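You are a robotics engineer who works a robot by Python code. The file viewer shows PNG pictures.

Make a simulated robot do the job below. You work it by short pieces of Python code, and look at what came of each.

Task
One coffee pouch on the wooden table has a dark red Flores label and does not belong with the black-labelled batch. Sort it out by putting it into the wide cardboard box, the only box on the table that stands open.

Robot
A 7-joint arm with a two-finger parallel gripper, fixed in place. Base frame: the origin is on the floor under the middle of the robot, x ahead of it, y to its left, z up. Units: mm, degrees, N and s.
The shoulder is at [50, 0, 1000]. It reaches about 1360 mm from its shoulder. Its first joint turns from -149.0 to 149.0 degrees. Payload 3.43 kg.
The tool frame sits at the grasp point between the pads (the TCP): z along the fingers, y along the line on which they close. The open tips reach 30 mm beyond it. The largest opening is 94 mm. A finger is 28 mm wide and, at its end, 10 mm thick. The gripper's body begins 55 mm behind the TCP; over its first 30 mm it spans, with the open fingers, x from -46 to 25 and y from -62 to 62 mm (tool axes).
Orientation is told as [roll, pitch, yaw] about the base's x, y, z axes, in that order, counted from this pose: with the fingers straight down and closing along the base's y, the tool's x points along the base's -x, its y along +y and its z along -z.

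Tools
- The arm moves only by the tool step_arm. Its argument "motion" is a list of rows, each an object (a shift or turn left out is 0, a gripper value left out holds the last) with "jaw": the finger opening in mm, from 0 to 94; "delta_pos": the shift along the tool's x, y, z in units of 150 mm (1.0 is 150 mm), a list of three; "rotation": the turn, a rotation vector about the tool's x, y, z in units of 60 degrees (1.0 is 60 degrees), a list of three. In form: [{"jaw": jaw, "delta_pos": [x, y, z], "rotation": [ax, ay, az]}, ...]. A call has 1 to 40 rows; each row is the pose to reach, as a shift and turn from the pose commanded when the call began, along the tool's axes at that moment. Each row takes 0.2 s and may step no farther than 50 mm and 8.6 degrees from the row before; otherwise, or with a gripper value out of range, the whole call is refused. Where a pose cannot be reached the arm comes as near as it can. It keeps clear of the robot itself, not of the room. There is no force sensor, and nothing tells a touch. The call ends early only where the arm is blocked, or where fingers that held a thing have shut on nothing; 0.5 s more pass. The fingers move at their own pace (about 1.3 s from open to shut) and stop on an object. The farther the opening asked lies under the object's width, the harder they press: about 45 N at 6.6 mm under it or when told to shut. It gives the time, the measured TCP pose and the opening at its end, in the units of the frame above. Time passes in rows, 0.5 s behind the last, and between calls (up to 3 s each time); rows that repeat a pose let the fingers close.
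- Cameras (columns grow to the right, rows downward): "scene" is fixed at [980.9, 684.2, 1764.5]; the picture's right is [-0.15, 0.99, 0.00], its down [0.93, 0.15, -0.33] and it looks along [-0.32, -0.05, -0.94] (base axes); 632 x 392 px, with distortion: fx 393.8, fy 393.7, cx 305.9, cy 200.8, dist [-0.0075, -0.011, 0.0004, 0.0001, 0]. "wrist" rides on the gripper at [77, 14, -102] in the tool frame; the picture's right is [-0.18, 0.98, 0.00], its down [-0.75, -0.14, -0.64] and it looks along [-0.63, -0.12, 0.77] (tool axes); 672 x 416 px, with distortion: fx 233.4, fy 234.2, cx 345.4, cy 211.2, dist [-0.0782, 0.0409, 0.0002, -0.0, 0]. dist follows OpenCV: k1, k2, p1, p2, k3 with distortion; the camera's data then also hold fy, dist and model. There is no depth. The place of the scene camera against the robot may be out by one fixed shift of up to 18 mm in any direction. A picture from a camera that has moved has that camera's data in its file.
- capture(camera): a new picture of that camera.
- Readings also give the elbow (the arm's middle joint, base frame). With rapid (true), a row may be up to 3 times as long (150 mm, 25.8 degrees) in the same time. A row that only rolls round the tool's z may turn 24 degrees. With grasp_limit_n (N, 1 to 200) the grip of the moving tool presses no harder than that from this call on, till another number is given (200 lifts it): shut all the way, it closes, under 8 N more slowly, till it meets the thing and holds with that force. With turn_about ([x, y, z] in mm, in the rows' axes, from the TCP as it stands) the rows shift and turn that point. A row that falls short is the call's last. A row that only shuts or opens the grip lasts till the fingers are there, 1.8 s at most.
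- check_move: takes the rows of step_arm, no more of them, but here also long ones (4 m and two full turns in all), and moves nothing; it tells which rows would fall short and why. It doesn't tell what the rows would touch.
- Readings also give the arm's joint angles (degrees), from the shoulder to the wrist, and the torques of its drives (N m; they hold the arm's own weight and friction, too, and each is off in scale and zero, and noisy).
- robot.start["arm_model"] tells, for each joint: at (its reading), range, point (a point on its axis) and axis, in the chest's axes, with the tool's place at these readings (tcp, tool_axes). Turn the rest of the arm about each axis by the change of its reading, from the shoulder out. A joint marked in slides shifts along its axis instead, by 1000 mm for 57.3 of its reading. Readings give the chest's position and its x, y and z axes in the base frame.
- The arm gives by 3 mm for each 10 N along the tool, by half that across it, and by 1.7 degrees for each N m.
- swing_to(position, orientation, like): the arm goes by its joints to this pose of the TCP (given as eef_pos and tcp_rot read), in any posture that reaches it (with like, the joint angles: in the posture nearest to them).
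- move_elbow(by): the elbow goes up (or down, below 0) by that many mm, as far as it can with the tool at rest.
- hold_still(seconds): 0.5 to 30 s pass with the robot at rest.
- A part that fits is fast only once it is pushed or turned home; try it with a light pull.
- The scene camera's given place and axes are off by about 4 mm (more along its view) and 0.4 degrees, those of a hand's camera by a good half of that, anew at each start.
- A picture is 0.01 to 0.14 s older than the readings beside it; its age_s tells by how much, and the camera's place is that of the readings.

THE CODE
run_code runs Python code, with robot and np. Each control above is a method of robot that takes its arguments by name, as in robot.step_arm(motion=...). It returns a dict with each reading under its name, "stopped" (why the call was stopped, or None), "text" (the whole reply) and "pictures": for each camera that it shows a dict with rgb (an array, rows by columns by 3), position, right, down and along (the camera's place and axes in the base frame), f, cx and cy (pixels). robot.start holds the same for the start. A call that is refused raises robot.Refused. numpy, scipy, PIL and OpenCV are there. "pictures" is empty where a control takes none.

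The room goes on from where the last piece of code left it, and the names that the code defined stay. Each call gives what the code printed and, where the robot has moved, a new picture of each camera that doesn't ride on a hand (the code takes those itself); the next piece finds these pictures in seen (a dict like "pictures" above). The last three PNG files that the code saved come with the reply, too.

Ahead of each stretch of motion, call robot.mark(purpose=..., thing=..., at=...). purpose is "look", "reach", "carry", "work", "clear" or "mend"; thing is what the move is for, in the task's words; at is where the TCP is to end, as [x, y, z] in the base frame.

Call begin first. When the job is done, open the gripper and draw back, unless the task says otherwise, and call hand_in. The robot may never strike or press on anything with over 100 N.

Request:
begin()

```text
The code runs in /workdir/runs/start0.
t: 0.0
eef_pos: [459.5, 875.5, 1080.5]
tcp_rot: [-0.1, 0.0, 0.0]
grip_width: 93.9
joint angles: [-65.0, 106.2, 13.0, 16.0, 0.0, -106.2, 65.0]
joint torques: [-0.25, 28.54, 10.93, 10.68, -0.06, -0.38, 0.17]
elbow: [417.4, 786.5, 1253.0]
chest position: [-0.3, 0.4, 1001.2]
chest axes: [[1.0, 0.0, 0.0], [0.0, 1.0, 0.0], [0.0, 0.0, 1.0]]
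at 0 s; pictures: scene
```

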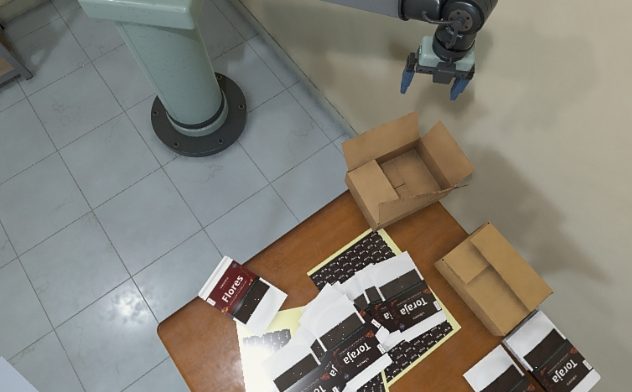

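```python
import cv2, json
from PIL import Image
print({k:v for k,v in robot.start.items() if k not in ('pictures',)})
s=robot.capture(camera='scene'); w=robot.capture(camera='wrist')
S0=s['pictures']['scene']; W0=w['pictures']['wrist']
for P in (S0,W0): print({k:v for k,v in P.items() if k!='rgb'})
Image.fromarray(S0['rgb']).resize((1896,1176),Image.LANCZOS).save('s0.png')
Image.fromarray(W0['rgb']).resize((1344,832),Image.LANCZOS).save('w0.png')
```

```text
{'stopped': None, 'text': 't: 0.0\neef_pos: [459.5, 875.5, 1080.5]\ntcp_rot: [-0.1, 0.0, 0.0]\ngrip_width: 93.9\njoint angles: [-65.0, 106.2, 13.0, 16.0, 0.0, -106.2, 65.0]\njoint torques: [-0.25, 28.54, 10.93, 10.68, -0.06, -0.38, 0.17]\nelbow: [417.4, 786.5, 1253.0]\nchest position: [-0.3, 0.4, 1001.2]\nchest axes: [[1.0, 0.0, 0.0], [0.0, 1.0, 0.0], [0.0, 0.0, 1.0]]', 't': 0.0, 'eef_pos': [459.5, 875.5, 1080.5], 'tcp_rot': [-0.1, 0.0, 0.0], 'grip_width': 93.9, 'joint angles': [-65.0, 106.2, 13.0, 16.0, 0.0, -106.2, 65.0], 'joint torques': [-0.25, 28.54, 10.93, 10.68, -0.06, -0.38, 0.17], 'elbow': [417.4, 786.5, 1253.0], 'chest position': [-0.3, 0.4, 1001.2], 'chest axes': [[1.0, 0.0, 0.0], [0.0, 1.0, 0.0], [0.0, 0.0, 1.0]], 'arm_model': {'at': [-64.96, 106.24, 13.01, 15.97, 0.0, -106.24, 64.96], 'range': [[-147.0, 147.0], [38.0, 138.0], [0.0, 19.0], [0.0, 19.0], [-164.0, 164.0], [-115.0, 115.0], [-172.0, 172.0]], 'point': [[50.0, 0.0, -130.0], [50.0, 0.0, 0.0], [296.7, 528.0, 169.7], [418.1, 787.8, 253.3], [418.1, 787.8, 253.3], [458.8, 874.8, 281.2], [458.8, 874.8, 216.2]], 'axis': [[0.0, 0.0, -1.0], [0.906, -0.4233, 0.0], [0.4064, 0.8698, 0.2796], [0.4064, 0.8698, 0.2796], [0.4064, 0.8698, 0.2796], [0.906, -0.4233, 0.0], [0.0001, 0.0, -1.0]], 'slides': [False, False, True, True, False, False, False], 'tcp': [458.8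, 874.8, 81.2], 'tool_axes': [[-1.0, 0.0001, -0.0001], [0.0001, 1.0, 0.0], [0.0001, 0.0, -1.0]]}}
{'position': array([ 980.9,  684.2, 1764.5]), 'right': array([-0.1536,  0.9881,  0.    ]), 'down': array([ 0.9334,  0.1451, -0.3282]), 'along': array([-0.3243, -0.0504, -0.9446]), 'f': 393.8, 'cx': 305.9, 'cy': 200.8, 'fy': 393.7, 'dist': array([-0.0075, -0.011 ,  0.0004,  0.0001,  0.    ]), 'model': 'radial', 'age_s': 0.023}
{'position': array([ 381.4,  889.6, 1184. ]), 'right': array([ 0.1846,  0.9828, -0.0015]), 'down': array([ 0.7544, -0.1407,  0.641 ]), 'along': array([ 0.6299, -0.1194, -0.7675]), 'f': 233.4, 'cx': 345.4, 'cy': 211.2, 'fy': 234.2, 'dist': array([-0.0782,  0.0409,  0.0002, -0.    ,  0.    ]), 'model': 'radial', 'age_s': 0.038}
at 0 s; pictures: s0.png, w0.png
```

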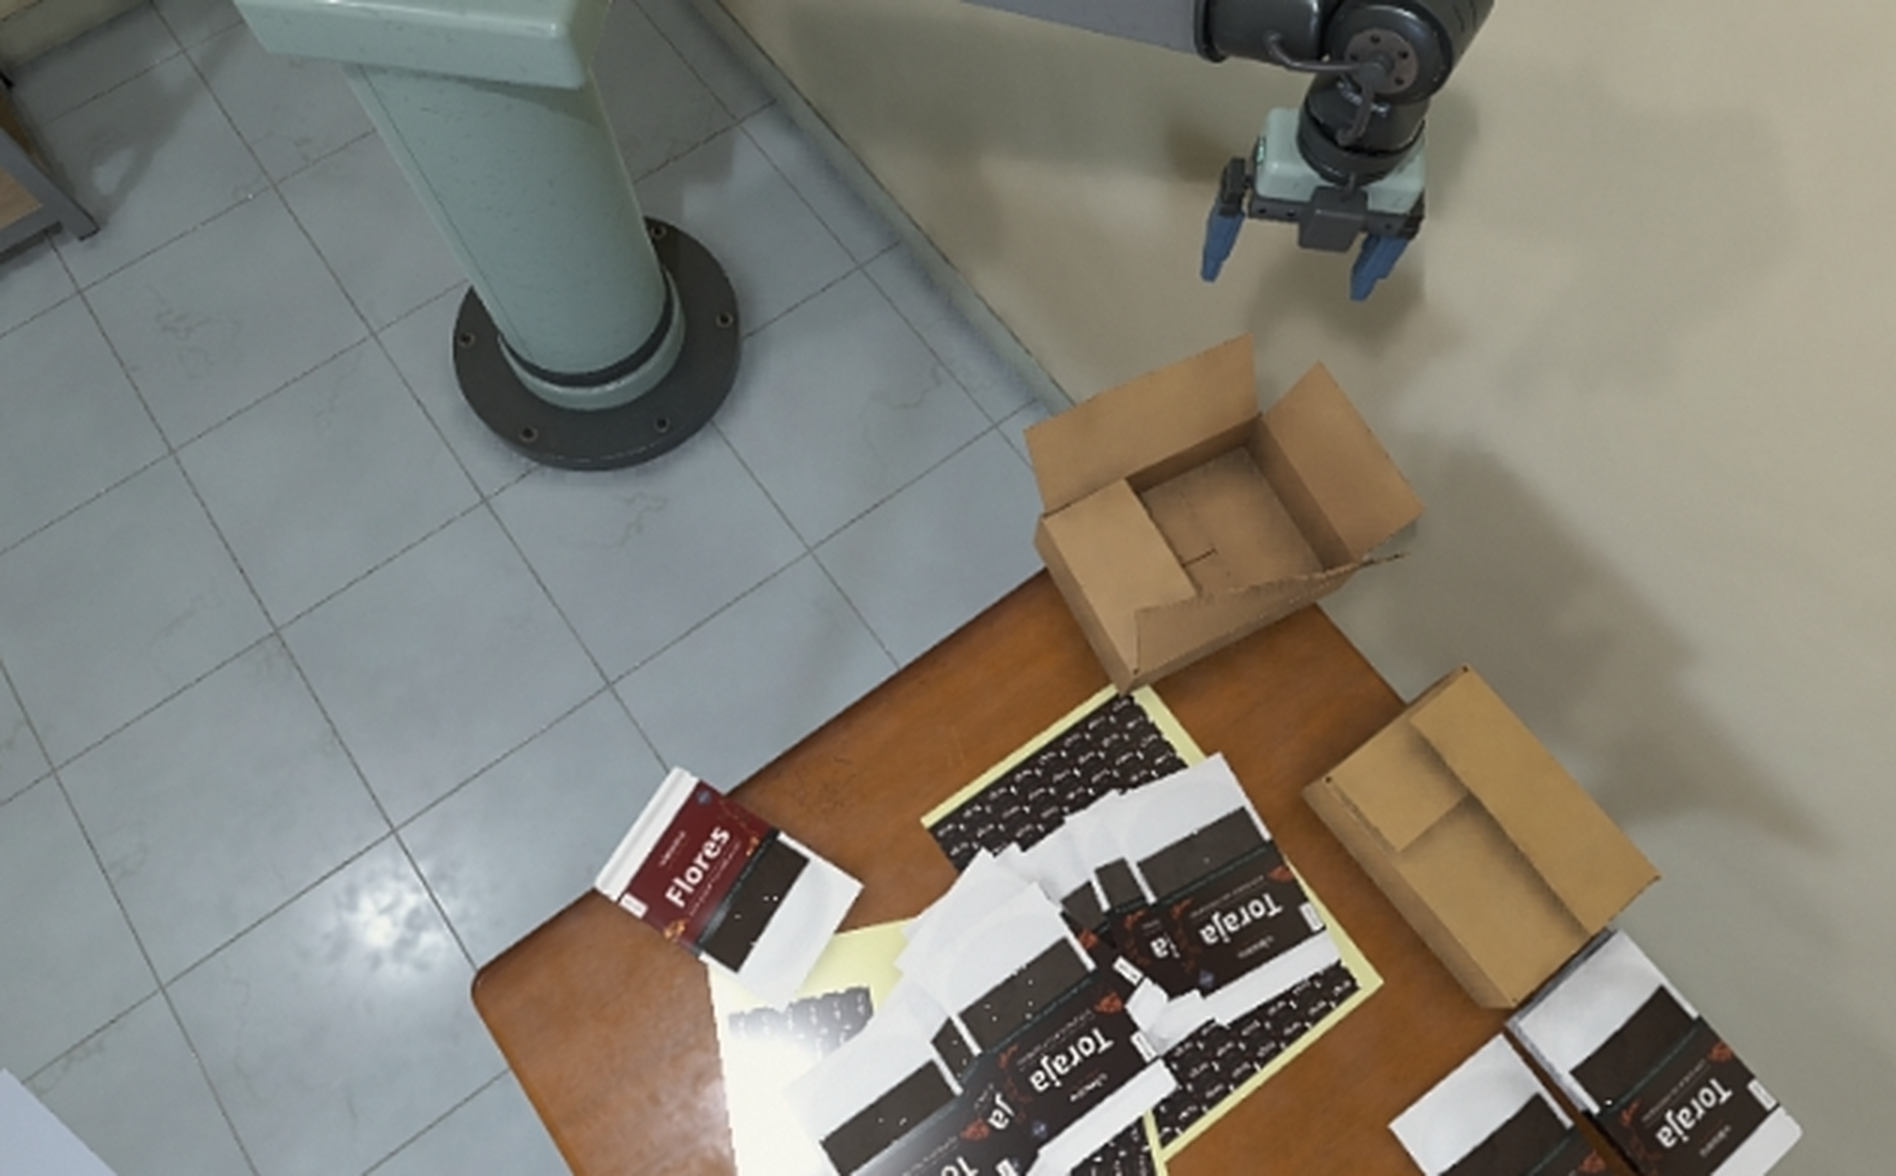

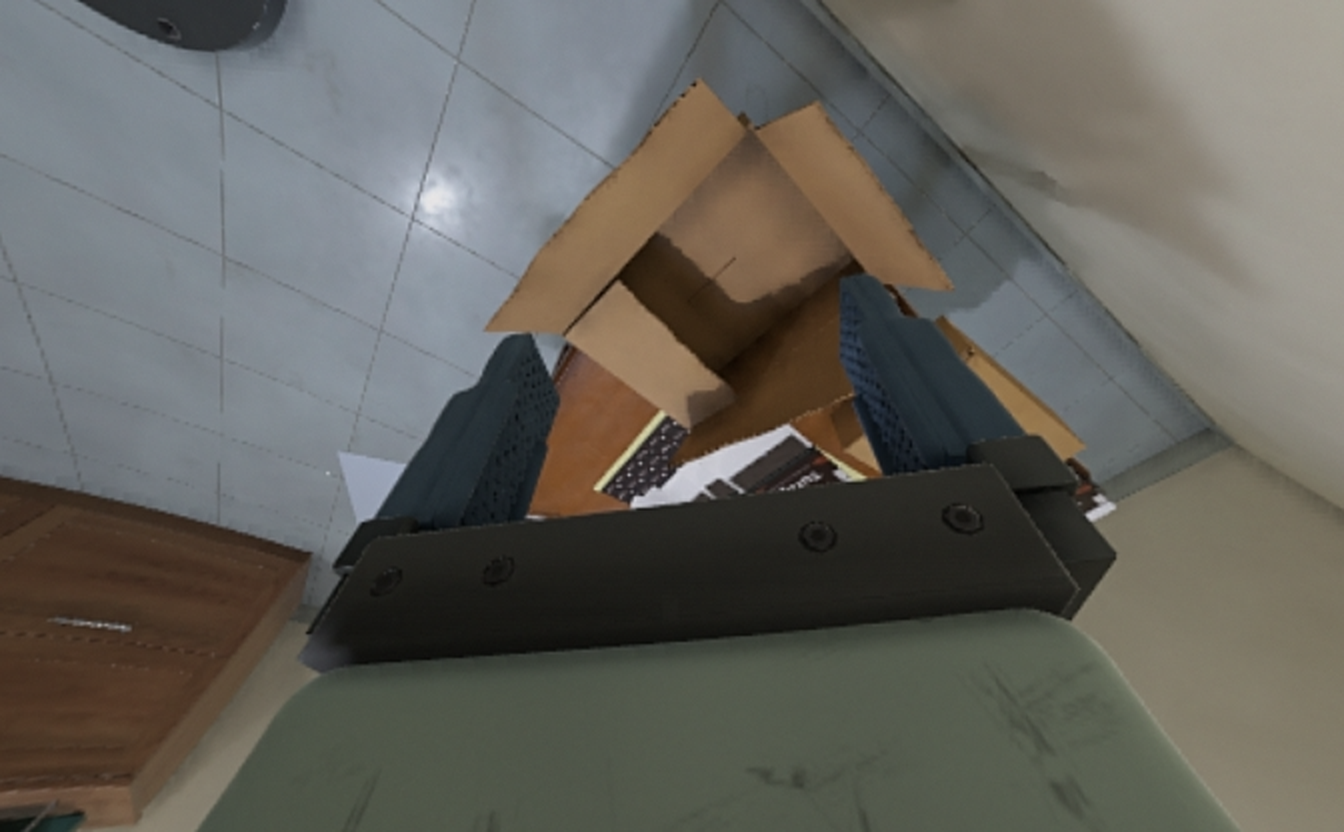

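```python
def crop(P,x0,y0,x1,y1,k,name,grid=10):
    im=Image.fromarray(P['rgb']).crop((x0,y0,x1,y1)).resize(((x1-x0)*k,(y1-y0)*k),Image.BICUBIC)
    a=np.array(im).copy()
    if grid:
        for x in range((x0//grid+1)*grid,x1,grid):
            X=int((x-x0+.5)*k); cv2.line(a,(X,0),(X,8),(255,255,0),1)
            if x%(2*grid)==0: cv2.putText(a,str(x),(X-12,22),0,.45,(255,0,0),1)
        for y in range((y0//grid+1)*grid,y1,grid):
            Y=int((y-y0+.5)*k); cv2.line(a,(0,Y),(8,Y),(255,255,0),1)
            if y%(2*grid)==0: cv2.putText(a,str(y),(10,Y+4),0,.45,(255,0,0),1)
    Image.fromarray(a).save(name)
crop(S0,150,240,320,360,8,'a.png')
crop(S0,325,100,485,245,8,'b.png')
crop(W0,230,25,500,270,5,'c.png')
```

```text
at 0 s; pictures: a.png, b.png, c.png
```

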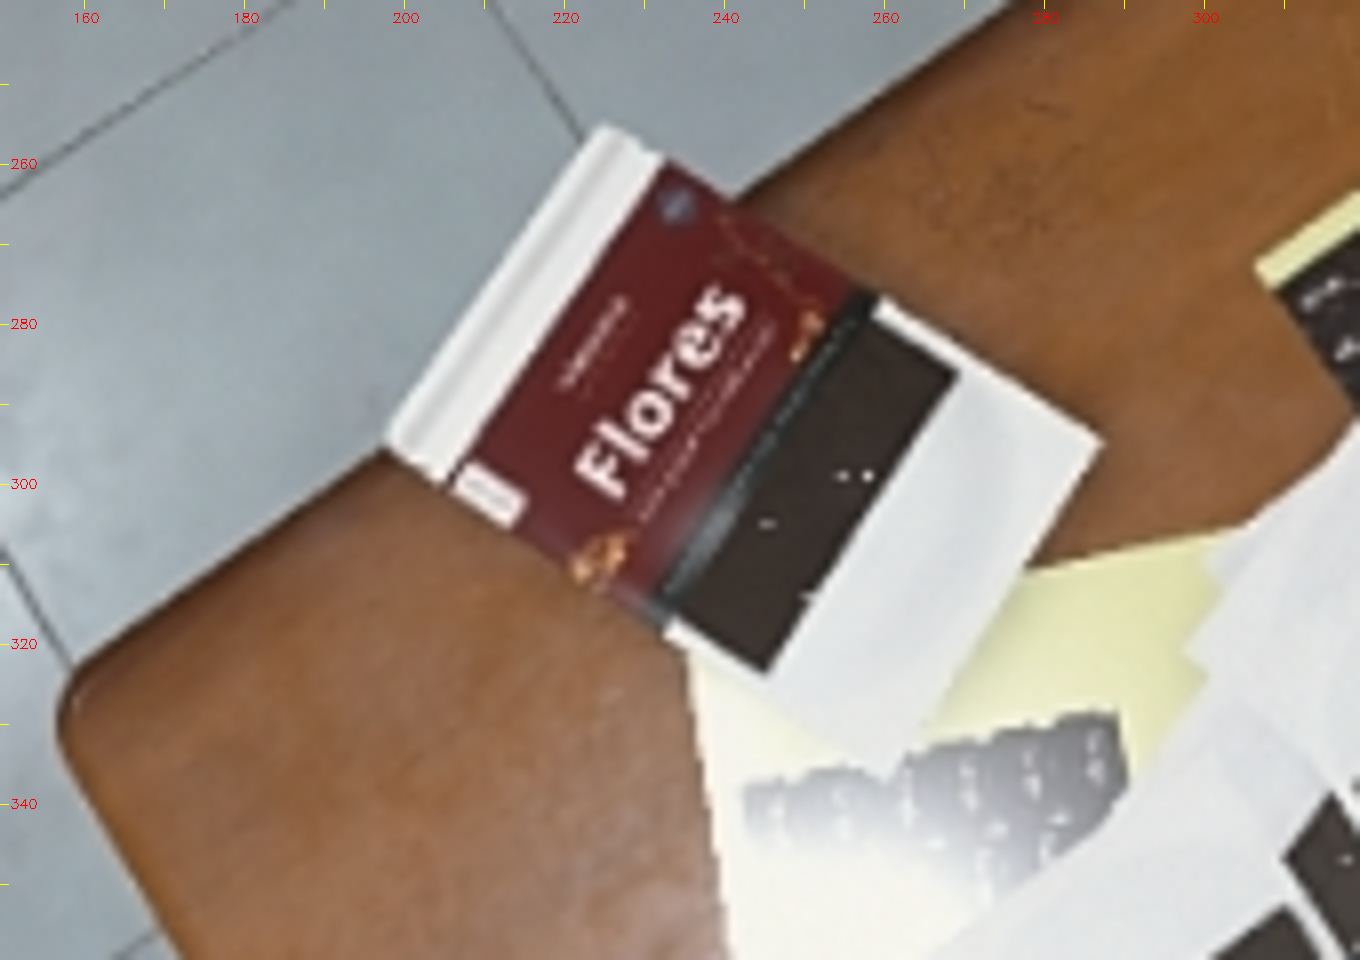

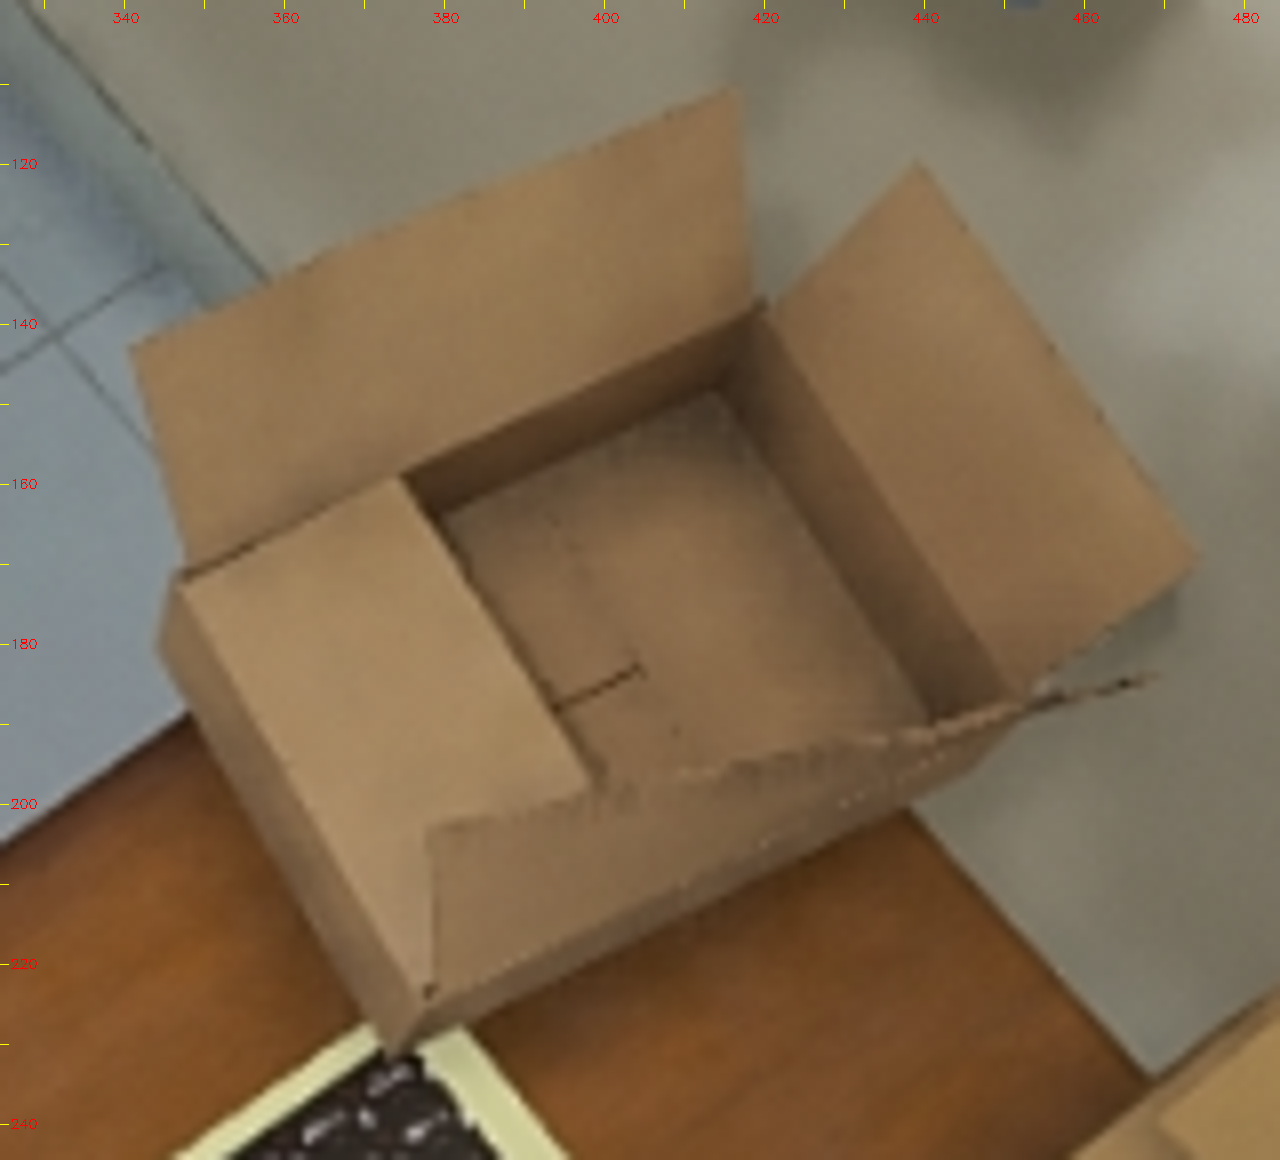

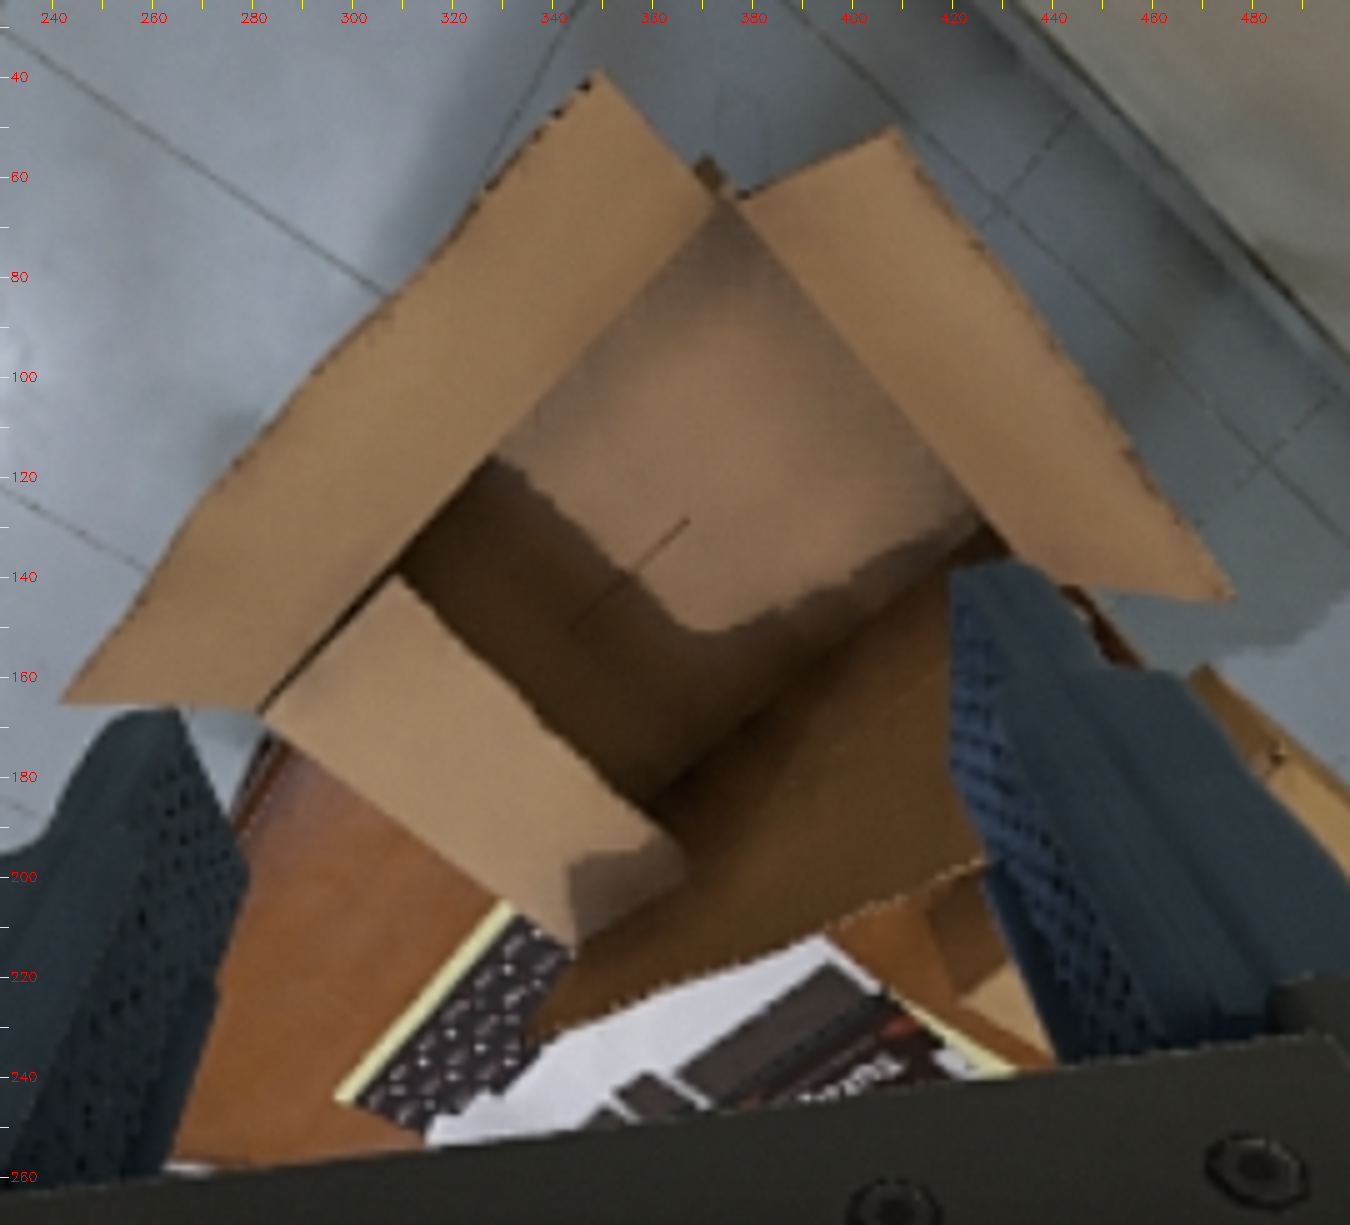

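```python
np.set_printoptions(precision=1,suppress=True)
def Kof(P): return np.array([[P['f'],0,P['cx']],[0,P.get('fy',P['f']),P['cy']],[0,0,1.]])
def Rof(P):
    R=np.array([P['right'],P['down'],P['along']]).T
    u,_,vt=np.linalg.svd(R); return u@vt
def ray(P,uv):
    n=cv2.undistortPoints(np.array([[uv]],float),Kof(P),np.array(P['dist'])).ravel()
    d=Rof(P)@np.array([n[0],n[1],1]); return np.array(P['position'],float),d/np.linalg.norm(d)
def proj(P,X):
    X=np.atleast_2d(np.array(X,float)); c=(X-P['position'])@Rof(P)
    return cv2.projectPoints(c,np.zeros(3),np.zeros(3),Kof(P),np.array(P['dist']))[0].reshape(-1,2)
def onz(P,uv,z):
    o,d=ray(P,uv); return o+d*(z-o[2])/d[2]
def tri(*obs):
    A=np.zeros((3,3));b=np.zeros(3);rs=[ray(P,uv) for P,uv in obs]
    for o,d in rs:
        M=np.eye(3)-np.outer(d,d);A+=M;b+=M@o
    X=np.linalg.solve(A,b)
    return X,np.array([np.linalg.norm(np.cross(X-o,d)) for o,d in rs])
fa=lambda x,y:(150+x/8-.5,240+y/8-.5)
fb=lambda x,y:(325+x/8-.5,100+y/8-.5)
fc=lambda x,y:(230+x/5-.5,25+y/5-.5)
pairs={'flapA_L':(fb(130,347),fc(60,702)),'flapA_R':(fb(738,86),fc(598,68)),'flapB_1':(fb(918,160),fc(897,125)),'flapB_2':(fb(1202,558),fc(1237,598)),
'rim_AB':(fb(762,303),fc(712,170)),'rim_AC':(fb(178,580),fc(262,713)),'flapC_1':(fb(398,476),fc(395,572)),'slit':(fb(640,668),fc(689,520)),'sheet':(fa(1254,265),fc(333,1098)),'flapD_L':(fb(430,828),fc(522,1040)),'rim_CD':(fb(430,992),fc(578,950))}
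for k,(a,b) in pairs.items(): print(k,*tri((S0,a),(W0,b)))
# finger tips
for sy in (-1,1):
    X=np.array([459.5,875.5+sy*52,1050.5]); print(proj(S0,X),proj(W0,X))
crop(S0,385,20,495,115,10,'a.png')
crop(S0,140,60,260,165,10,'b.png')
print(proj(S0,[0,0,0]))
```

```text
flapA_L [514.1 703.1 879. ] [4.1 4.1]
flapA_R [393.4 885.8 886. ] [5. 5.]
flapB_1 [414.6 944.1 893.1] [6.5 6.5]
flapB_2 [ 537.6 1033.5  892.6] [4.9 4.9]
rim_AB [425.9 914.4 810.7] [3.3 3.3]
rim_AC [561.4 732.4 812.5] [6. 6.]
flapC_1 [516.5 798.1 822. ] [4.8 4.8]
slit [542.5 895.4 756.4] [4.6 4.6]
sheet [826.6 663.9 750.9] [3.2 3.2]
flapD_L [662.5 810.6 893.2] [5.1 5.1]
rim_CD [688.7 825.9 818.3] [4.8 4.8]
[[408.3  91.7]] [[272.3 185.9]]
[[457.4  98.3]] [[426.7 160.9]]
[[203.6 116. ]]
at 0 s; pictures: a.png, b.png
```

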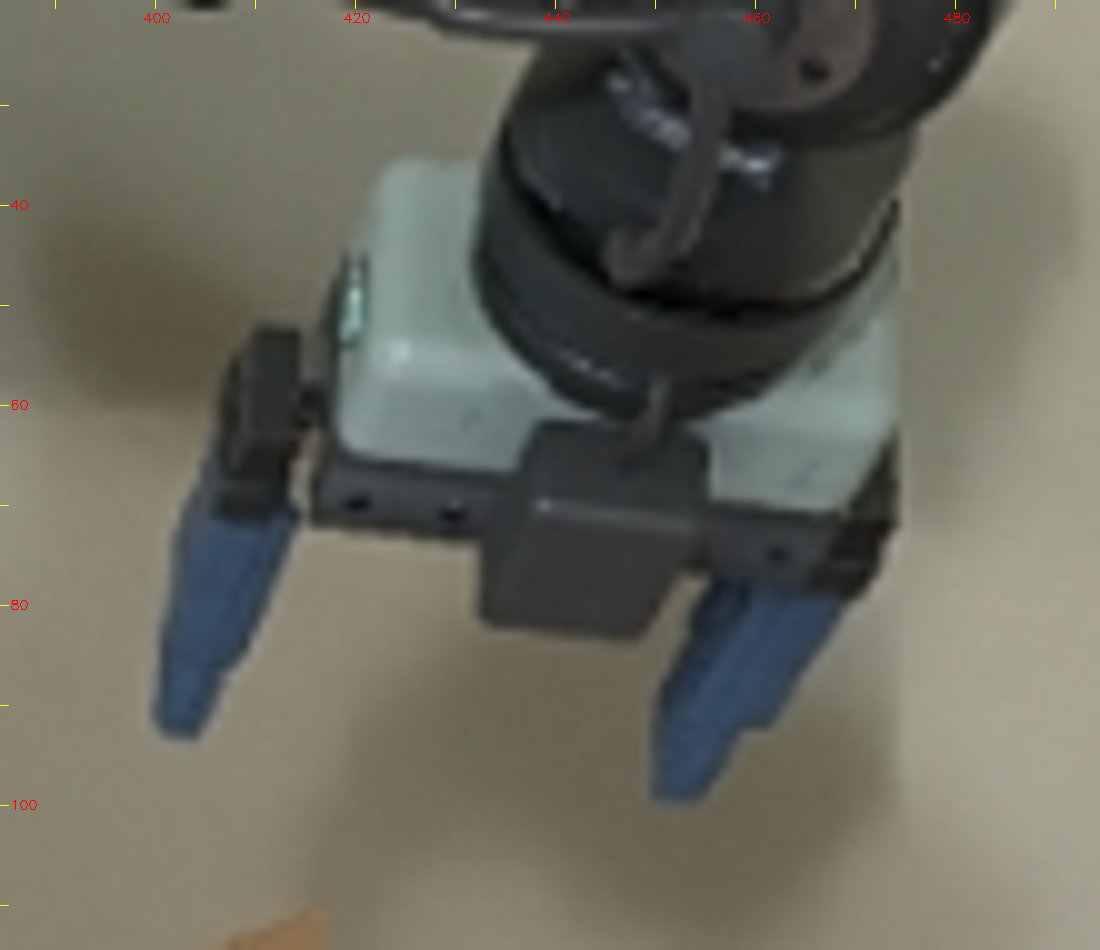

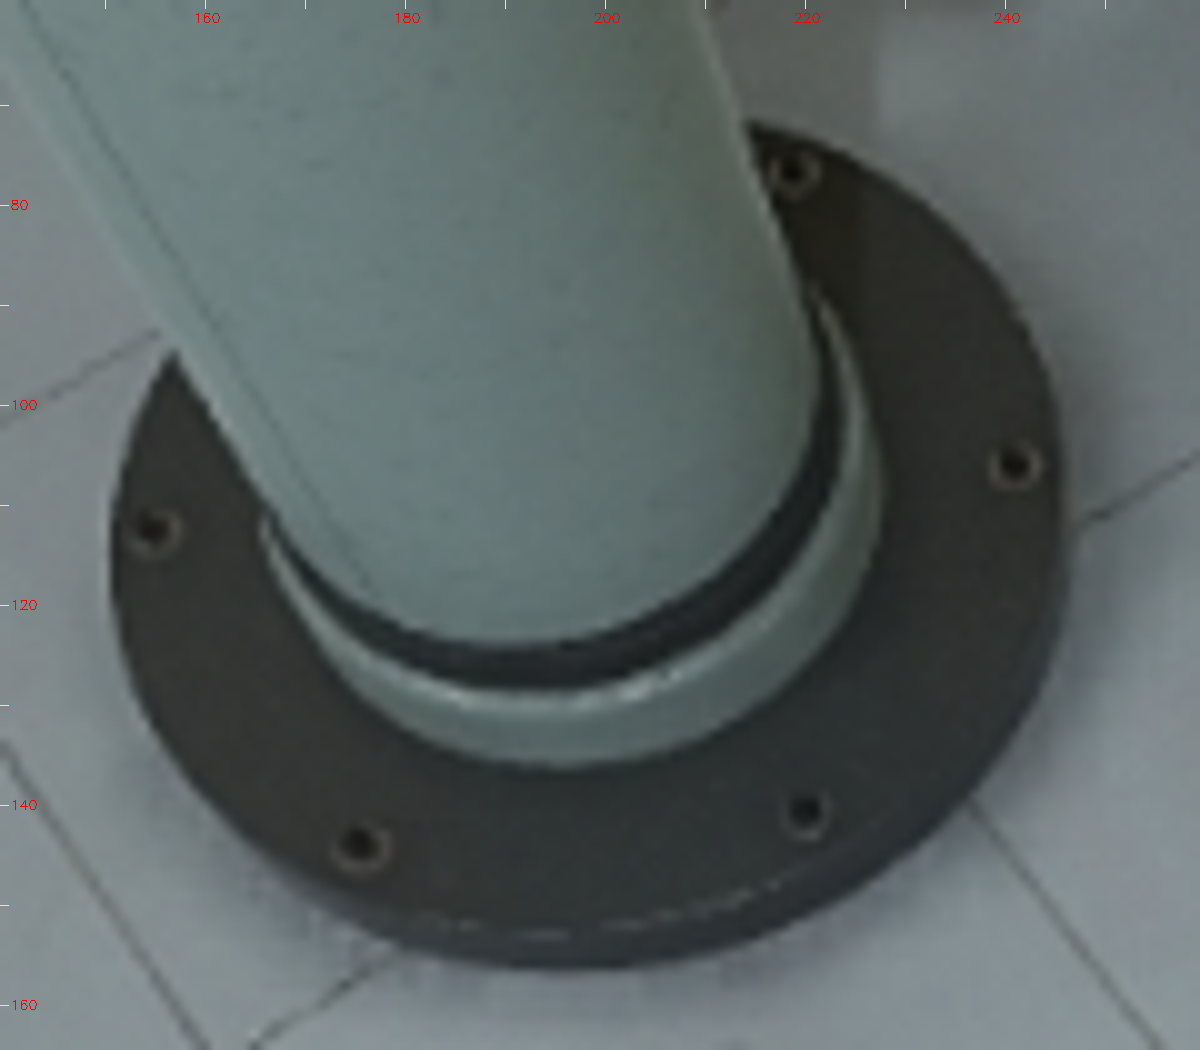

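```python
from scipy.optimize import least_squares
from scipy.spatial.transform import Rotation as Rot
def adj(P,dp,dr):
    Q=dict(P); R=Rot.from_rotvec(np.radians(dr)).as_matrix()@Rof(P)
    Q['position']=P['position']+dp; Q['right'],Q['down'],Q['along']=R.T; return Q
bolts=[(140+x/10-.5,60+y/10-.5) for x,y in [(152,530),(360,846),(806,811),(1014,464),(792,171)]]
print([onz(S0,b,25) for b in bolts])
def res(p):
    S=adj(S0,p[:3],p[3:6]); W=adj(W0,p[6:9],p[9:12]); r=[]
    r+=list(p[:3]/10)+list(p[3:6]/.3)+list(p[6:9]/2)+list(p[9:12]/.25)
    for k,(a,b) in pairs.items():
        X,_=tri((S,a),(W,b)); r+=list((proj(S,X)[0]-a)/.6)+list((proj(W,X)[0]-b)/.8)
    r+=list((proj(S,[459.5,875.5-52,1050.5])[0]-[402.3,91])/1.)+list((proj(S,[459.5,875.5+52,1050.5])[0]-[452.2,97.3])/1.)
    for i,b in enumerate(bolts):
        an=np.radians(p[12]+60*i); r+=list((proj(S,[p[13]*np.cos(an),p[13]*np.sin(an),p[14]])[0]-b)/.5)
    r.append((p[14]-25)/8)
    return np.array(r)
o=least_squares(res,np.r_[np.zeros(12),-90,220,25]); print(o.x.round(2).tolist(),o.cost)
sp=o.x[:6].copy()
S=adj(S0,sp[:3],sp[3:6]); W=adj(W0,o.x[6:9],o.x[9:12])
B={}
for k,(a,b) in pairs.items():
    B[k],e=tri((S,a),(W,b)); print(k,B[k],e)
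pts={'pTR':fa(603,120),'pTL':fa(383,437),'pBR':fa(1105,440),'pBL':fa(885,775),'edge1':fa(80,665),'edge2':fa(380,450),'edge3':fa(738,198),'edge4':fa(1010,0),'edge5':fb(188,712),'e6':fb(905,810),'e7':fb(1150,1075),'boxb1':fb(158,645),'boxb2':fb(395,1058),'boxb3':fb(965,775),'in1':fb(715,388),'in2':fb(930,722)}
for k,v in pts.items(): print(k,onz(S,v,750))
for v in [(712/3,0),(1075/3,405/3)]: print(onz(S,v,0),onz(S,v,80))
for v in [(800/2,0),(1200/2,425/2)]: print(onz(W,v,0),onz(W,v,80))
```

```text
[array([  31.9, -241.2,   25. ]), array([189.9, -89.3,  25. ]), array([137.4, 123.9,  25. ]), array([-72.7, 184.3,  25. ]), array([-229.8,   31.6,   25. ])]
[-5.09, 7.49, 0.39, 0.36, -0.36, 0.0, 0.76, 0.79, -0.5, 0.22, -0.09, 0.15, -76.06, 215.3, 39.03] 10.830671249225256
flapA_L [515.2 712.5 883.2] [0.1 0.1]
flapA_R [395.9 892.6 889.3] [0.1 0.1]
flapB_1 [416.3 951.2 893.2] [1.3 1.3]
flapB_2 [ 539.4 1041.5  892.2] [0.1 0.1]
rim_AB [428.2 921.7 812.9] [2. 2.]
rim_AC [562.6 741.5 816.4] [1.3 1.3]
flapC_1 [518.1 806.3 825.8] [0.2 0.2]
slit [544.4 903.3 758.7] [0.7 0.7]
sheet [826.6 673.6 753.6] [1.4 1.4]
flapD_L [662.8 818.5 895.6] [0.3 0.3]
rim_CD [689.4 834.  820.8] [0.2 0.2]
pTR [813.1 458.6 750. ]
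pTL [922.3 412.2 750. ]
pBR [888.1 636.9 750. ]
pBL [996.9 587.5 750. ]
edge1 [1003.8  336.5  750. ]
edge2 [926.4 412.3 750. ]
edge3 [831.2 507.2 750. ]
edge4 [753.3 582.2 750. ]
edge5 [581.3 753.  750. ]
e6 [578.6 999.2 750. ]
e7 [ 659.3 1084.3  750. ]
boxb1 [558.3 739.8 750. ]
boxb2 [692.3 835.6 750. ]
boxb3 [ 562.7 1019.   750. ]
in1 [429.1 924.4 750. ]
in2 [ 545.1 1006.2  750. ]
[-759.9   32.7    0. ] [-681.2   62.6   80. ]
[ -3.4 815.4   0. ] [ 40.9 809.8  80. ]
[ 355.4 1112.3    0. ] [ 357.2 1097.3   80. ]
[1690.8 2437.1    0. ] [1602.3 2332.6   80. ]
at 0 s; pictures: none, as the robot has not moved
```

```python
from scipy.spatial.transform import Slerp
R0=np.diag([-1.,1,-1])
def Rread(r): return Rot.from_euler('xyz',r['tcp_rot'],degrees=True).as_matrix()@R0
def rpy(R): return Rot.from_matrix(R@R0.T).as_euler('xyz',degrees=True)
def azv(a): a=np.radians(a); return np.array([np.cos(a),np.sin(a),0])
UP=np.array([0,0,1.])
def Rlevel(az): z=azv(az); return np.array([np.cross(UP,z),UP,z]).T
cmd={'p':np.array([459.2,875.3,1080.8]),'R':R0.copy()}
def rows_of(poses):
    rows=[]
    for p,R,j in poses:
        d={'delta_pos':(cmd['R'].T@(p-cmd['p'])/150).tolist(),'rotation':(Rot.from_matrix(cmd['R'].T@R).as_rotvec(degrees=True)/60).tolist()}
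        if j is not None: d['jaw']=float(j)
        rows.append(d)
    return rows
def steps(poses):
    ps=[(cmd['p'],cmd['R'],None)]+list(poses)
    return max(np.linalg.norm(a[0]-b[0]) for a,b in zip(ps,ps[1:])),max(np.degrees(Rot.from_matrix(a[1].T@b[1]).magnitude()) for a,b in zip(ps,ps[1:]))
def go(poses,**kw):
    r=robot.step_arm(motion=rows_of(poses),**kw)
    cmd['p'],cmd['R']=poses[-1][0].copy(),poses[-1][1].copy()
    print(r['text']); print('stopped',r['stopped'],'cmd',cmd['p'],rpy(cmd['R'])); return r
AM=robot.start['arm_model']
def fk(q):
    T=np.eye(4)
    for i in range(7):
        d=q[i]-AM['at'][i]; ax=np.array(AM['axis'][i]); pt=np.array(AM['point'][i])+[0,0,1000]; M=np.eye(4)
        if AM['slides'][i]: M[:3,3]=ax*d*1000/57.3
        else:
            M[:3,:3]=Rot.from_rotvec(ax*np.radians(d)).as_matrix(); M[:3,3]=pt-M[:3,:3]@pt
        T=T@M
    return T[:3,:3]@(np.array(AM['tcp'])+[0,0,1000])+T[:3,3],T[:3,:3]@R0
def ik(p,R,q0):
    q0=np.array(q0,float)
    def f(q):
        a,b=fk(q); return np.r_[a-p,3*Rot.from_matrix(b@R.T).as_rotvec(degrees=True),1e-3*(q-q0)]
    return least_squares(f,q0).x
u=azv(67.2); v=azv(67.2-90); TR=onz(S,pts['pTR'],756); print(TR)
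Rg=Rlevel(78); pg=TR+1.5*u+20*v
ppre=pg-75*Rg[:,2]+[0,0,14]
sl=Slerp([0,1],Rot.from_matrix([cmd['R'],Rg]))
def bez(P,t):
    P=[np.array(x,float) for x in P]
    while len(P)>1: P=[a*(1-t)+b*t for a,b in zip(P,P[1:])]
    return P[0]
ctrl=[cmd['p'].copy(),[580,710,1050],[775,385,880],ppre]
def appr(t): return bez(ctrl,t),sl(t).as_matrix(),None
q=robot.start['joint angles']
for t in np.linspace(0,1,11):
    p,R,_=appr(t); q=ik(p,R,q); print(round(t,1),p,q)
print(robot.check_move(motion=rows_of([appr(t) for t in np.linspace(0.05,1,20)]+[(pg,Rg,None)]))['text'])
# placing pose
a=azv(-53.3); wv=azv(36.7); th=np.radians(44)
ub=a*np.cos(th)-UP*np.sin(th); nb=np.cross(ub,wv)
Rp0=Rlevel(67.2); Rpb=np.array([wv,nb,ub]).T
Rpl=Rpb@Rp0.T@Rg
far=B['rim_AB']+a*210+wv*78; far[2]=762
ppl=far-ub*192+wv*40
s2=Slerp([0,1],Rot.from_matrix([Rg,Rpl]))
for t in np.linspace(0,1,11):
    p=bez([pg,pg+[-40,-40,350],ppl-ub*80+[0,0,200],ppl],t); q=ik(p,s2(t).as_matrix(),q); print(round(t,1),p,q)
print(ppl-200*Rpl[:,2])
```

```text
[814. 460. 756.]
0.0 [ 459.2  875.3 1080.8] [ -65.   106.2   13.    16.     0.  -106.2   65. ]
0.1 [ 497.4  821.4 1067.6] [-60.7 106.3  11.2  14.2   3.5 -98.   62.4]
0.2 [ 538.8  760.8 1047.2] [-55.5 105.6   9.4  12.4   8.2 -89.5  58.5]
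0.3 [ 581.8  696.4 1020.9] [-49.4 104.    7.8  10.8  14.6 -81.2  52.9]
0.4 [625.3 631.  989.8] [-42.6 101.3   6.4   9.4  23.  -73.3  45.4]
0.5 [667.7 567.6 955.1] [-35.6  97.5   5.4   8.4  33.6 -66.6  35.6]
0.6 [707.8 509.  918.1] [-28.9  92.8   4.9   7.9  46.3 -62.1  24. ]
0.7 [744.2 458.  879.8] [-23.   87.7   4.9   7.9  60.  -60.   11.6]
0.8 [775.5 417.7 841.6] [-18.4  82.4   5.2   8.2  73.6 -60.3  -0.2]
0.9 [800.4 390.8 804.6] [-15.5  77.5   5.9   8.9  86.4 -62.3 -10.4]
1.0 [817.5 380.3 770. ] [-14.3  72.9   6.6   9.6  98.3 -65.  -18.9]
every row is in reach
0.0 [833.  453.7 756. ] [-19.2  72.7   7.7  10.7 100.2 -60.4 -20. ]
0.1 [814.9 458.6 851.9] [-21.8  79.2   5.7   8.7  97.7 -45.4  -8.2]
0.2 [786.6 492.7 929.4] [-27.7  85.8   4.4   7.4  86.7 -27.8  10. ]
0.3 [751.2 548.6 988.8] [-36.1  91.7   4.1   7.1  38.3 -13.8  63.9]
0.4 [ 711.8  618.9 1029.9] [-45.6  96.1   4.8   7.8 -30.3 -22.8 136.7]
0.5 [ 671.5  696.4 1052.8] [-54.3  98.6   6.4   9.4 -48.4 -41.  158.9]
0.6 [ 633.5  773.7 1057.5] [-61.2  99.3   8.5  11.5 -54.5 -58.2 170. ]
0.7 [ 600.8  843.5 1044.1] [-65.9  98.7  10.9  13.9 -56.1 -73.1 178.2]
0.8 [ 576.5  898.4 1012.6] [-68.6  97.1  13.   16.  -54.8 -85.7 185.8]
0.9 [563.8 931.2 963. ] [-69.5  94.8  14.7  17.7 -51.3 -95.9 193.2]
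1.0 [565.8 934.6 895.4] [ -68.6   91.7   15.7   18.7  -45.9 -103.6  200.9]
[ 451.3 1025.5 1031.8]
at 0 s; pictures: scene
```

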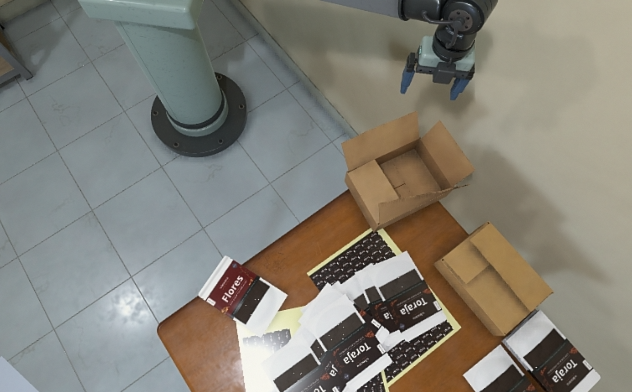

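```python
qg=ik(pg+[-10,-10,60],Rg,[-19.2,72.7,7.7,10.7,100.2,-60.4,-20.])
pab=ppl-ub*30+[0,0,130]
qb=ik(pab,Rpl,[-68.6,91.7,15.7,18.7,134,103.6,21]); print(qg,qb)
path=[]
for t in np.linspace(0,1,28)[1:]:
    q=qg+(qb-qg)*t; q[1]=qg[1]+(qb[1]-qg[1])*(1-(1-t)**2)
    p,R=fk(q); path.append((p,R,None))
    print(round(t,2),p,p+R@Rg.T@(u*190),q[4:],(R[:,1]*100))
print(robot.check_move(motion=rows_of([appr(t) for t in np.linspace(0.2,1,5)]+[(pg,Rg,None),(pg+[-10,-10,60],Rg,None)]+path+[(ppl,Rpl,None),(ppl-50*ub,Rpl,None)])))
```

```text
[-18.7  76.6   6.9   9.9  97.9 -60.2 -15.5] [-69.6  99.3  16.5  19.5 132.5 109.5  15.7]
0.04 [845.6 469.7 836.9] [932.6 638.6 837.7] [ 99.1 -53.9 -14.3] [  0.7  -0.8 100. ]
0.07 [865.9 495.2 858.1] [965.7 656.8 859.6] [100.4 -47.6 -13.2] [  1.7  -2.  100. ]
0.11 [883.9 519.9 879.2] [995.8 673.4 881.4] [101.7 -41.3 -12. ] [ 3.  -3.6 99.9]
0.15 [899.5 544.  899.9] [1022.8  688.5  902.4] [103.  -35.1 -10.9] [ 4.6 -5.6 99.7]
0.19 [912.7 567.3 920. ] [1046.5  702.2  922.2] [104.3 -28.8  -9.7] [ 6.4 -7.9 99.5]
0.22 [923.4 589.9 939.2] [1066.9  714.5  940.3] [105.6 -22.5  -8.6] [  8.3 -10.5  99.1]
0.26 [931.6 611.9 957.3] [1083.8  725.6  956.5] [106.8 -16.2  -7.4] [ 10.5 -13.4  98.5]
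0.3 [937.3 633.3 974. ] [1097.2  735.8  970.4] [108.1  -9.9  -6.2] [ 12.7 -16.4  97.8]
0.33 [940.4 654.  989.2] [1107.1  745.   981.8] [109.4  -3.6  -5.1] [ 15.  -19.6  96.9]
0.37 [ 941.   674.3 1002.8] [1113.2  753.6  990.6] [110.7   2.6  -3.9] [ 17.4 -23.   95.8]
0.41 [ 939.   694.  1014.8] [1115.6  761.6  996.6] [112.    8.9  -2.8] [ 19.8 -26.3  94.4]
0.44 [ 934.3  713.4 1025. ] [1114.2  769.1  999.9] [113.2  15.2  -1.6] [ 22.1 -29.7  92.9]
0.48 [ 927.   732.3 1033.5] [1108.9  776.3 1000.7] [114.5  21.5  -0.5] [ 24.4 -33.1  91.2]
0.52 [ 917.   750.9 1040.4] [1099.6  783.3  999. ] [115.8  27.8   0.7] [ 26.7 -36.3  89.3]
0.56 [ 904.3  769.2 1045.6] [1086.3  790.   995.1] [117.1  34.1   1.9] [ 28.7 -39.4  87.3]
0.59 [ 888.9  787.1 1049.4] [1068.9  796.6  989.3] [118.4  40.4   3. ] [ 30.7 -42.3  85.2]
0.63 [ 870.8  804.6 1051.8] [1047.5  803.   981.9] [119.7  46.6   4.2] [ 32.5 -45.1  83.1]
0.67 [ 850.   821.8 1053.1] [1022.   809.2  973.3] [120.9  52.9   5.3] [ 34.1 -47.6  81.1]
0.7 [ 826.5  838.6 1053.4] [992.5 815.  964. ] [122.2  59.2   6.5] [ 35.5 -49.8  79.1]
0.74 [ 800.4  854.9 1052.9] [959.1 820.5 954.3] [123.5  65.5   7.6] [ 36.8 -51.8  77.2]
0.78 [ 771.7  870.7 1051.9] [921.9 825.5 944.7] [124.8  71.8   8.8] [ 37.9 -53.4  75.6]
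0.81 [ 740.5  885.9 1050.5] [881.2 830.  935.7] [126.1  78.1   9.9] [ 38.8 -54.8  74.1]
0.85 [ 707.1  900.5 1049.1] [837.3 833.9 927.8] [127.4  84.3  11.1] [ 39.5 -55.8  73. ]
0.89 [ 671.4  914.4 1047.7] [790.2 837.  921.3] [128.6  90.6  12.3] [ 40.1 -56.4  72.2]
0.93 [ 633.7  927.6 1046.7] [740.5 839.5 916.6] [129.9  96.9  13.4] [ 40.7 -56.6  71.7]
0.96 [ 594.1  940.1 1046.1] [688.5 841.2 914.2] [131.2 103.2  14.6] [ 41.1 -56.4  71.6]
1.0 [ 552.9  951.9 1046.2] [634.5 842.3 914.2] [132.5 109.5  15.7] [ 41.5 -55.7  71.9]
{'stopped': None, 'text': 'every row is in reach', 'every row is in reach': '', 'pictures': {}}
at 0 s; pictures: scene
```

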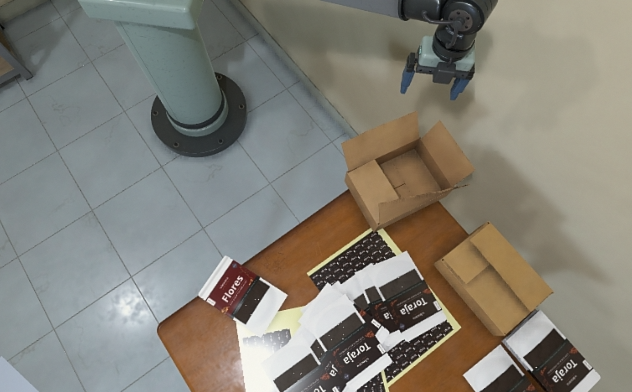

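```python
Rt=Rread(robot.start); pt0=np.array(robot.start['eef_pos'])
Rc_t=Rt.T@Rof(W0); pc_t=Rt.T@(W0['position']-pt0); print(pc_t)
def wcam(p,R):
    Q=dict(W0); Q['position']=p+R@np.array([77,14,-102.]); Q['right'],Q['down'],Q['along']=(R@Rc_t).T; return Q
PC=[onz(S,pts[k],756) for k in ('pTR','pTL','pBR','pBL')]
for t in (.2,.3,.4,.5,.6,.7,.8,.9,1):
    Q=wcam(*appr(t)[:2]); print(t,proj(Q,PC).round().tolist(),proj(Q,[B['rim_AB'],B['rim_AC'],B['rim_CD'],B['flapB_2']]).round().tolist())
```

```text
[  78.1   13.9 -103.5]
0.2 [[204.0, 272.0], [213.0, 303.0], [292.0, 262.0], [289.0, 292.0]] [[395.0, -46.0], [284.0, 126.0], [363.0, 179.0], [521.0, 49.0]]
0.3 [[200.0, 279.0], [212.0, 316.0], [299.0, 256.0], [296.0, 291.0]] [[420.0, -152.0], [297.0, 85.0], [378.0, 149.0], [549.0, -21.0]]
0.4 [[203.0, 281.0], [217.0, 325.0], [309.0, 244.0], [307.0, 285.0]] [[468.0, -387.0], [318.0, 27.0], [395.0, 110.0], [582.0, -116.0]]
0.5 [[213.0, 274.0], [231.0, 327.0], [322.0, 224.0], [321.0, 272.0]] [[568.0, -950.0], [342.0, -53.0], [408.0, 66.0], [614.0, -240.0]]
0.6 [[231.0, 255.0], [251.0, 321.0], [335.0, 198.0], [335.0, 254.0]] [[717.0, -2095.0], [365.0, -179.0], [415.0, 18.0], [629.0, -381.0]]
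0.7 [[254.0, 226.0], [275.0, 306.0], [344.0, 169.0], [346.0, 231.0]] [[824.0, -3894.0], [388.0, -421.0], [413.0, -28.0], [612.0, -509.0]]
0.8 [[279.0, 188.0], [301.0, 284.0], [347.0, 141.0], [352.0, 209.0]] [[737.0, -6213.0], [400.0, -857.0], [401.0, -72.0], [562.0, -606.0]]
0.9 [[302.0, 151.0], [326.0, 262.0], [345.0, 118.0], [354.0, 189.0]] [[318.0, -9077.0], [372.0, -1510.0], [381.0, -109.0], [490.0, -674.0]]
1 [[323.0, 122.0], [350.0, 245.0], [338.0, 103.0], [352.0, 177.0]] [[-617.0, -13124.0], [266.0, -2363.0], [353.0, -138.0], [404.0, -725.0]]
at 0 s; pictures: none, as the robot has not moved
```

```python
robot.mark(purpose='reach',thing='Flores coffee pouch',at=pg.round().tolist())
def ease(n,a=.25):
    t=np.linspace(0,1,n*20+1); vv=np.minimum(1,np.minimum(t/a,(1-t)/a)); s=np.r_[0,np.cumsum((vv[1:]+vv[:-1])/2)]; return (s/s[-1])[20::20]
ps=[(*appr(t*.86)[:2],94-44*t) for t in ease(20)]
print(steps(ps))
r1=go(ps)
W1=robot.capture(camera='wrist')['pictures']['wrist']; S1=robot.capture(camera='scene')['pictures']['scene']
Image.fromarray(W1['rgb']).resize((1344,832),Image.LANCZOS).save('w1.png')
print(W1['position'],proj(W1,PC))
```

```text
(np.float64(48.50644752765694), np.float64(5.195892821354723))
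t: 4.4
eef_pos: [792.6, 399.4, 819.2]
tcp_rot: [77.7, -1.1, -10.7]
grip_width: 50.0
joint angles: [-16.3, 79.4, 5.8, 8.4, 81.6, -61.5, -6.6]
joint torques: [-0.36, 22.31, -7.86, -1.36, 0.99, -0.56, 0.11]
elbow: [660.4, 179.7, 880.0]
joints allow a turn about the tool's z of: [170.0, -160.0]
chest position: [-0.3, 0.4, 1001.2]
chest axes: [[1.0, 0.0, 0.0], [0.0, 1.0, 0.0], [0.0, 0.0, 1.0]]
stopped None cmd [791.3 399.8 819.2] [ 77.4  -1.2 -10.5]
[698.1 317.5 854.5] [[291.1 162.7]
 [315.2 268.1]
 [345.1 124.9]
 [352.4 194.9]]
at 4 s; pictures: scene, w1.png
```

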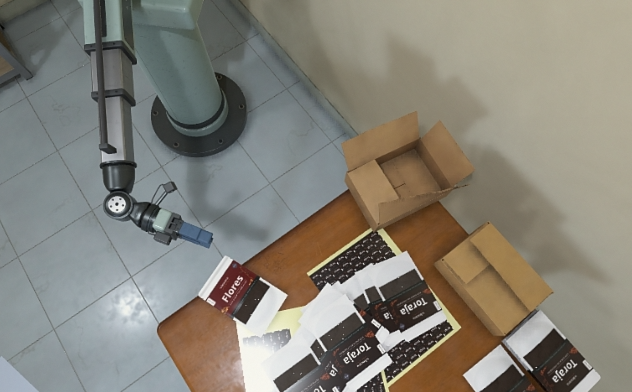

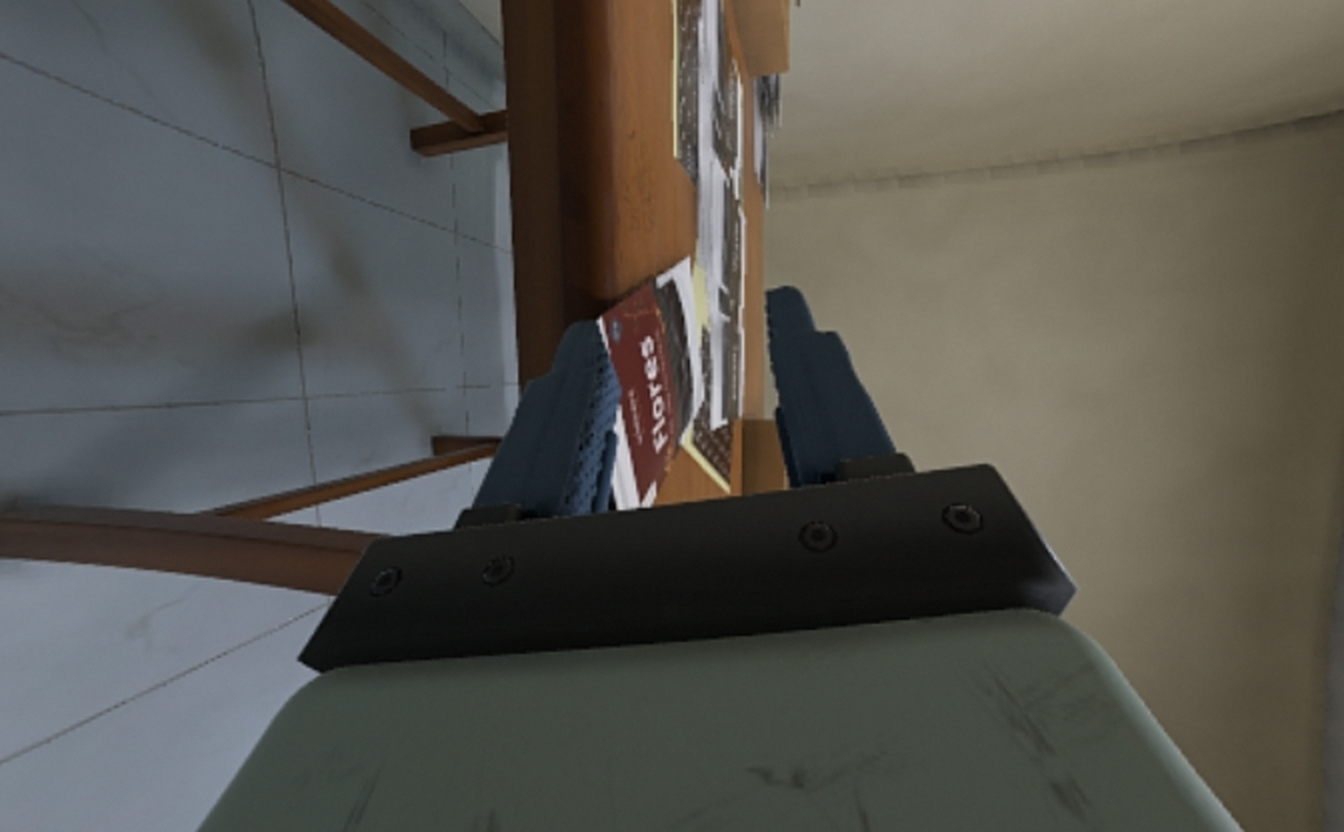

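```python
crop(W1,270,110,400,265,8,'a.png')
crop(S1,140,200,300,345,8,'b.png')
```

```text
at 4 s; pictures: a.png, b.png
```

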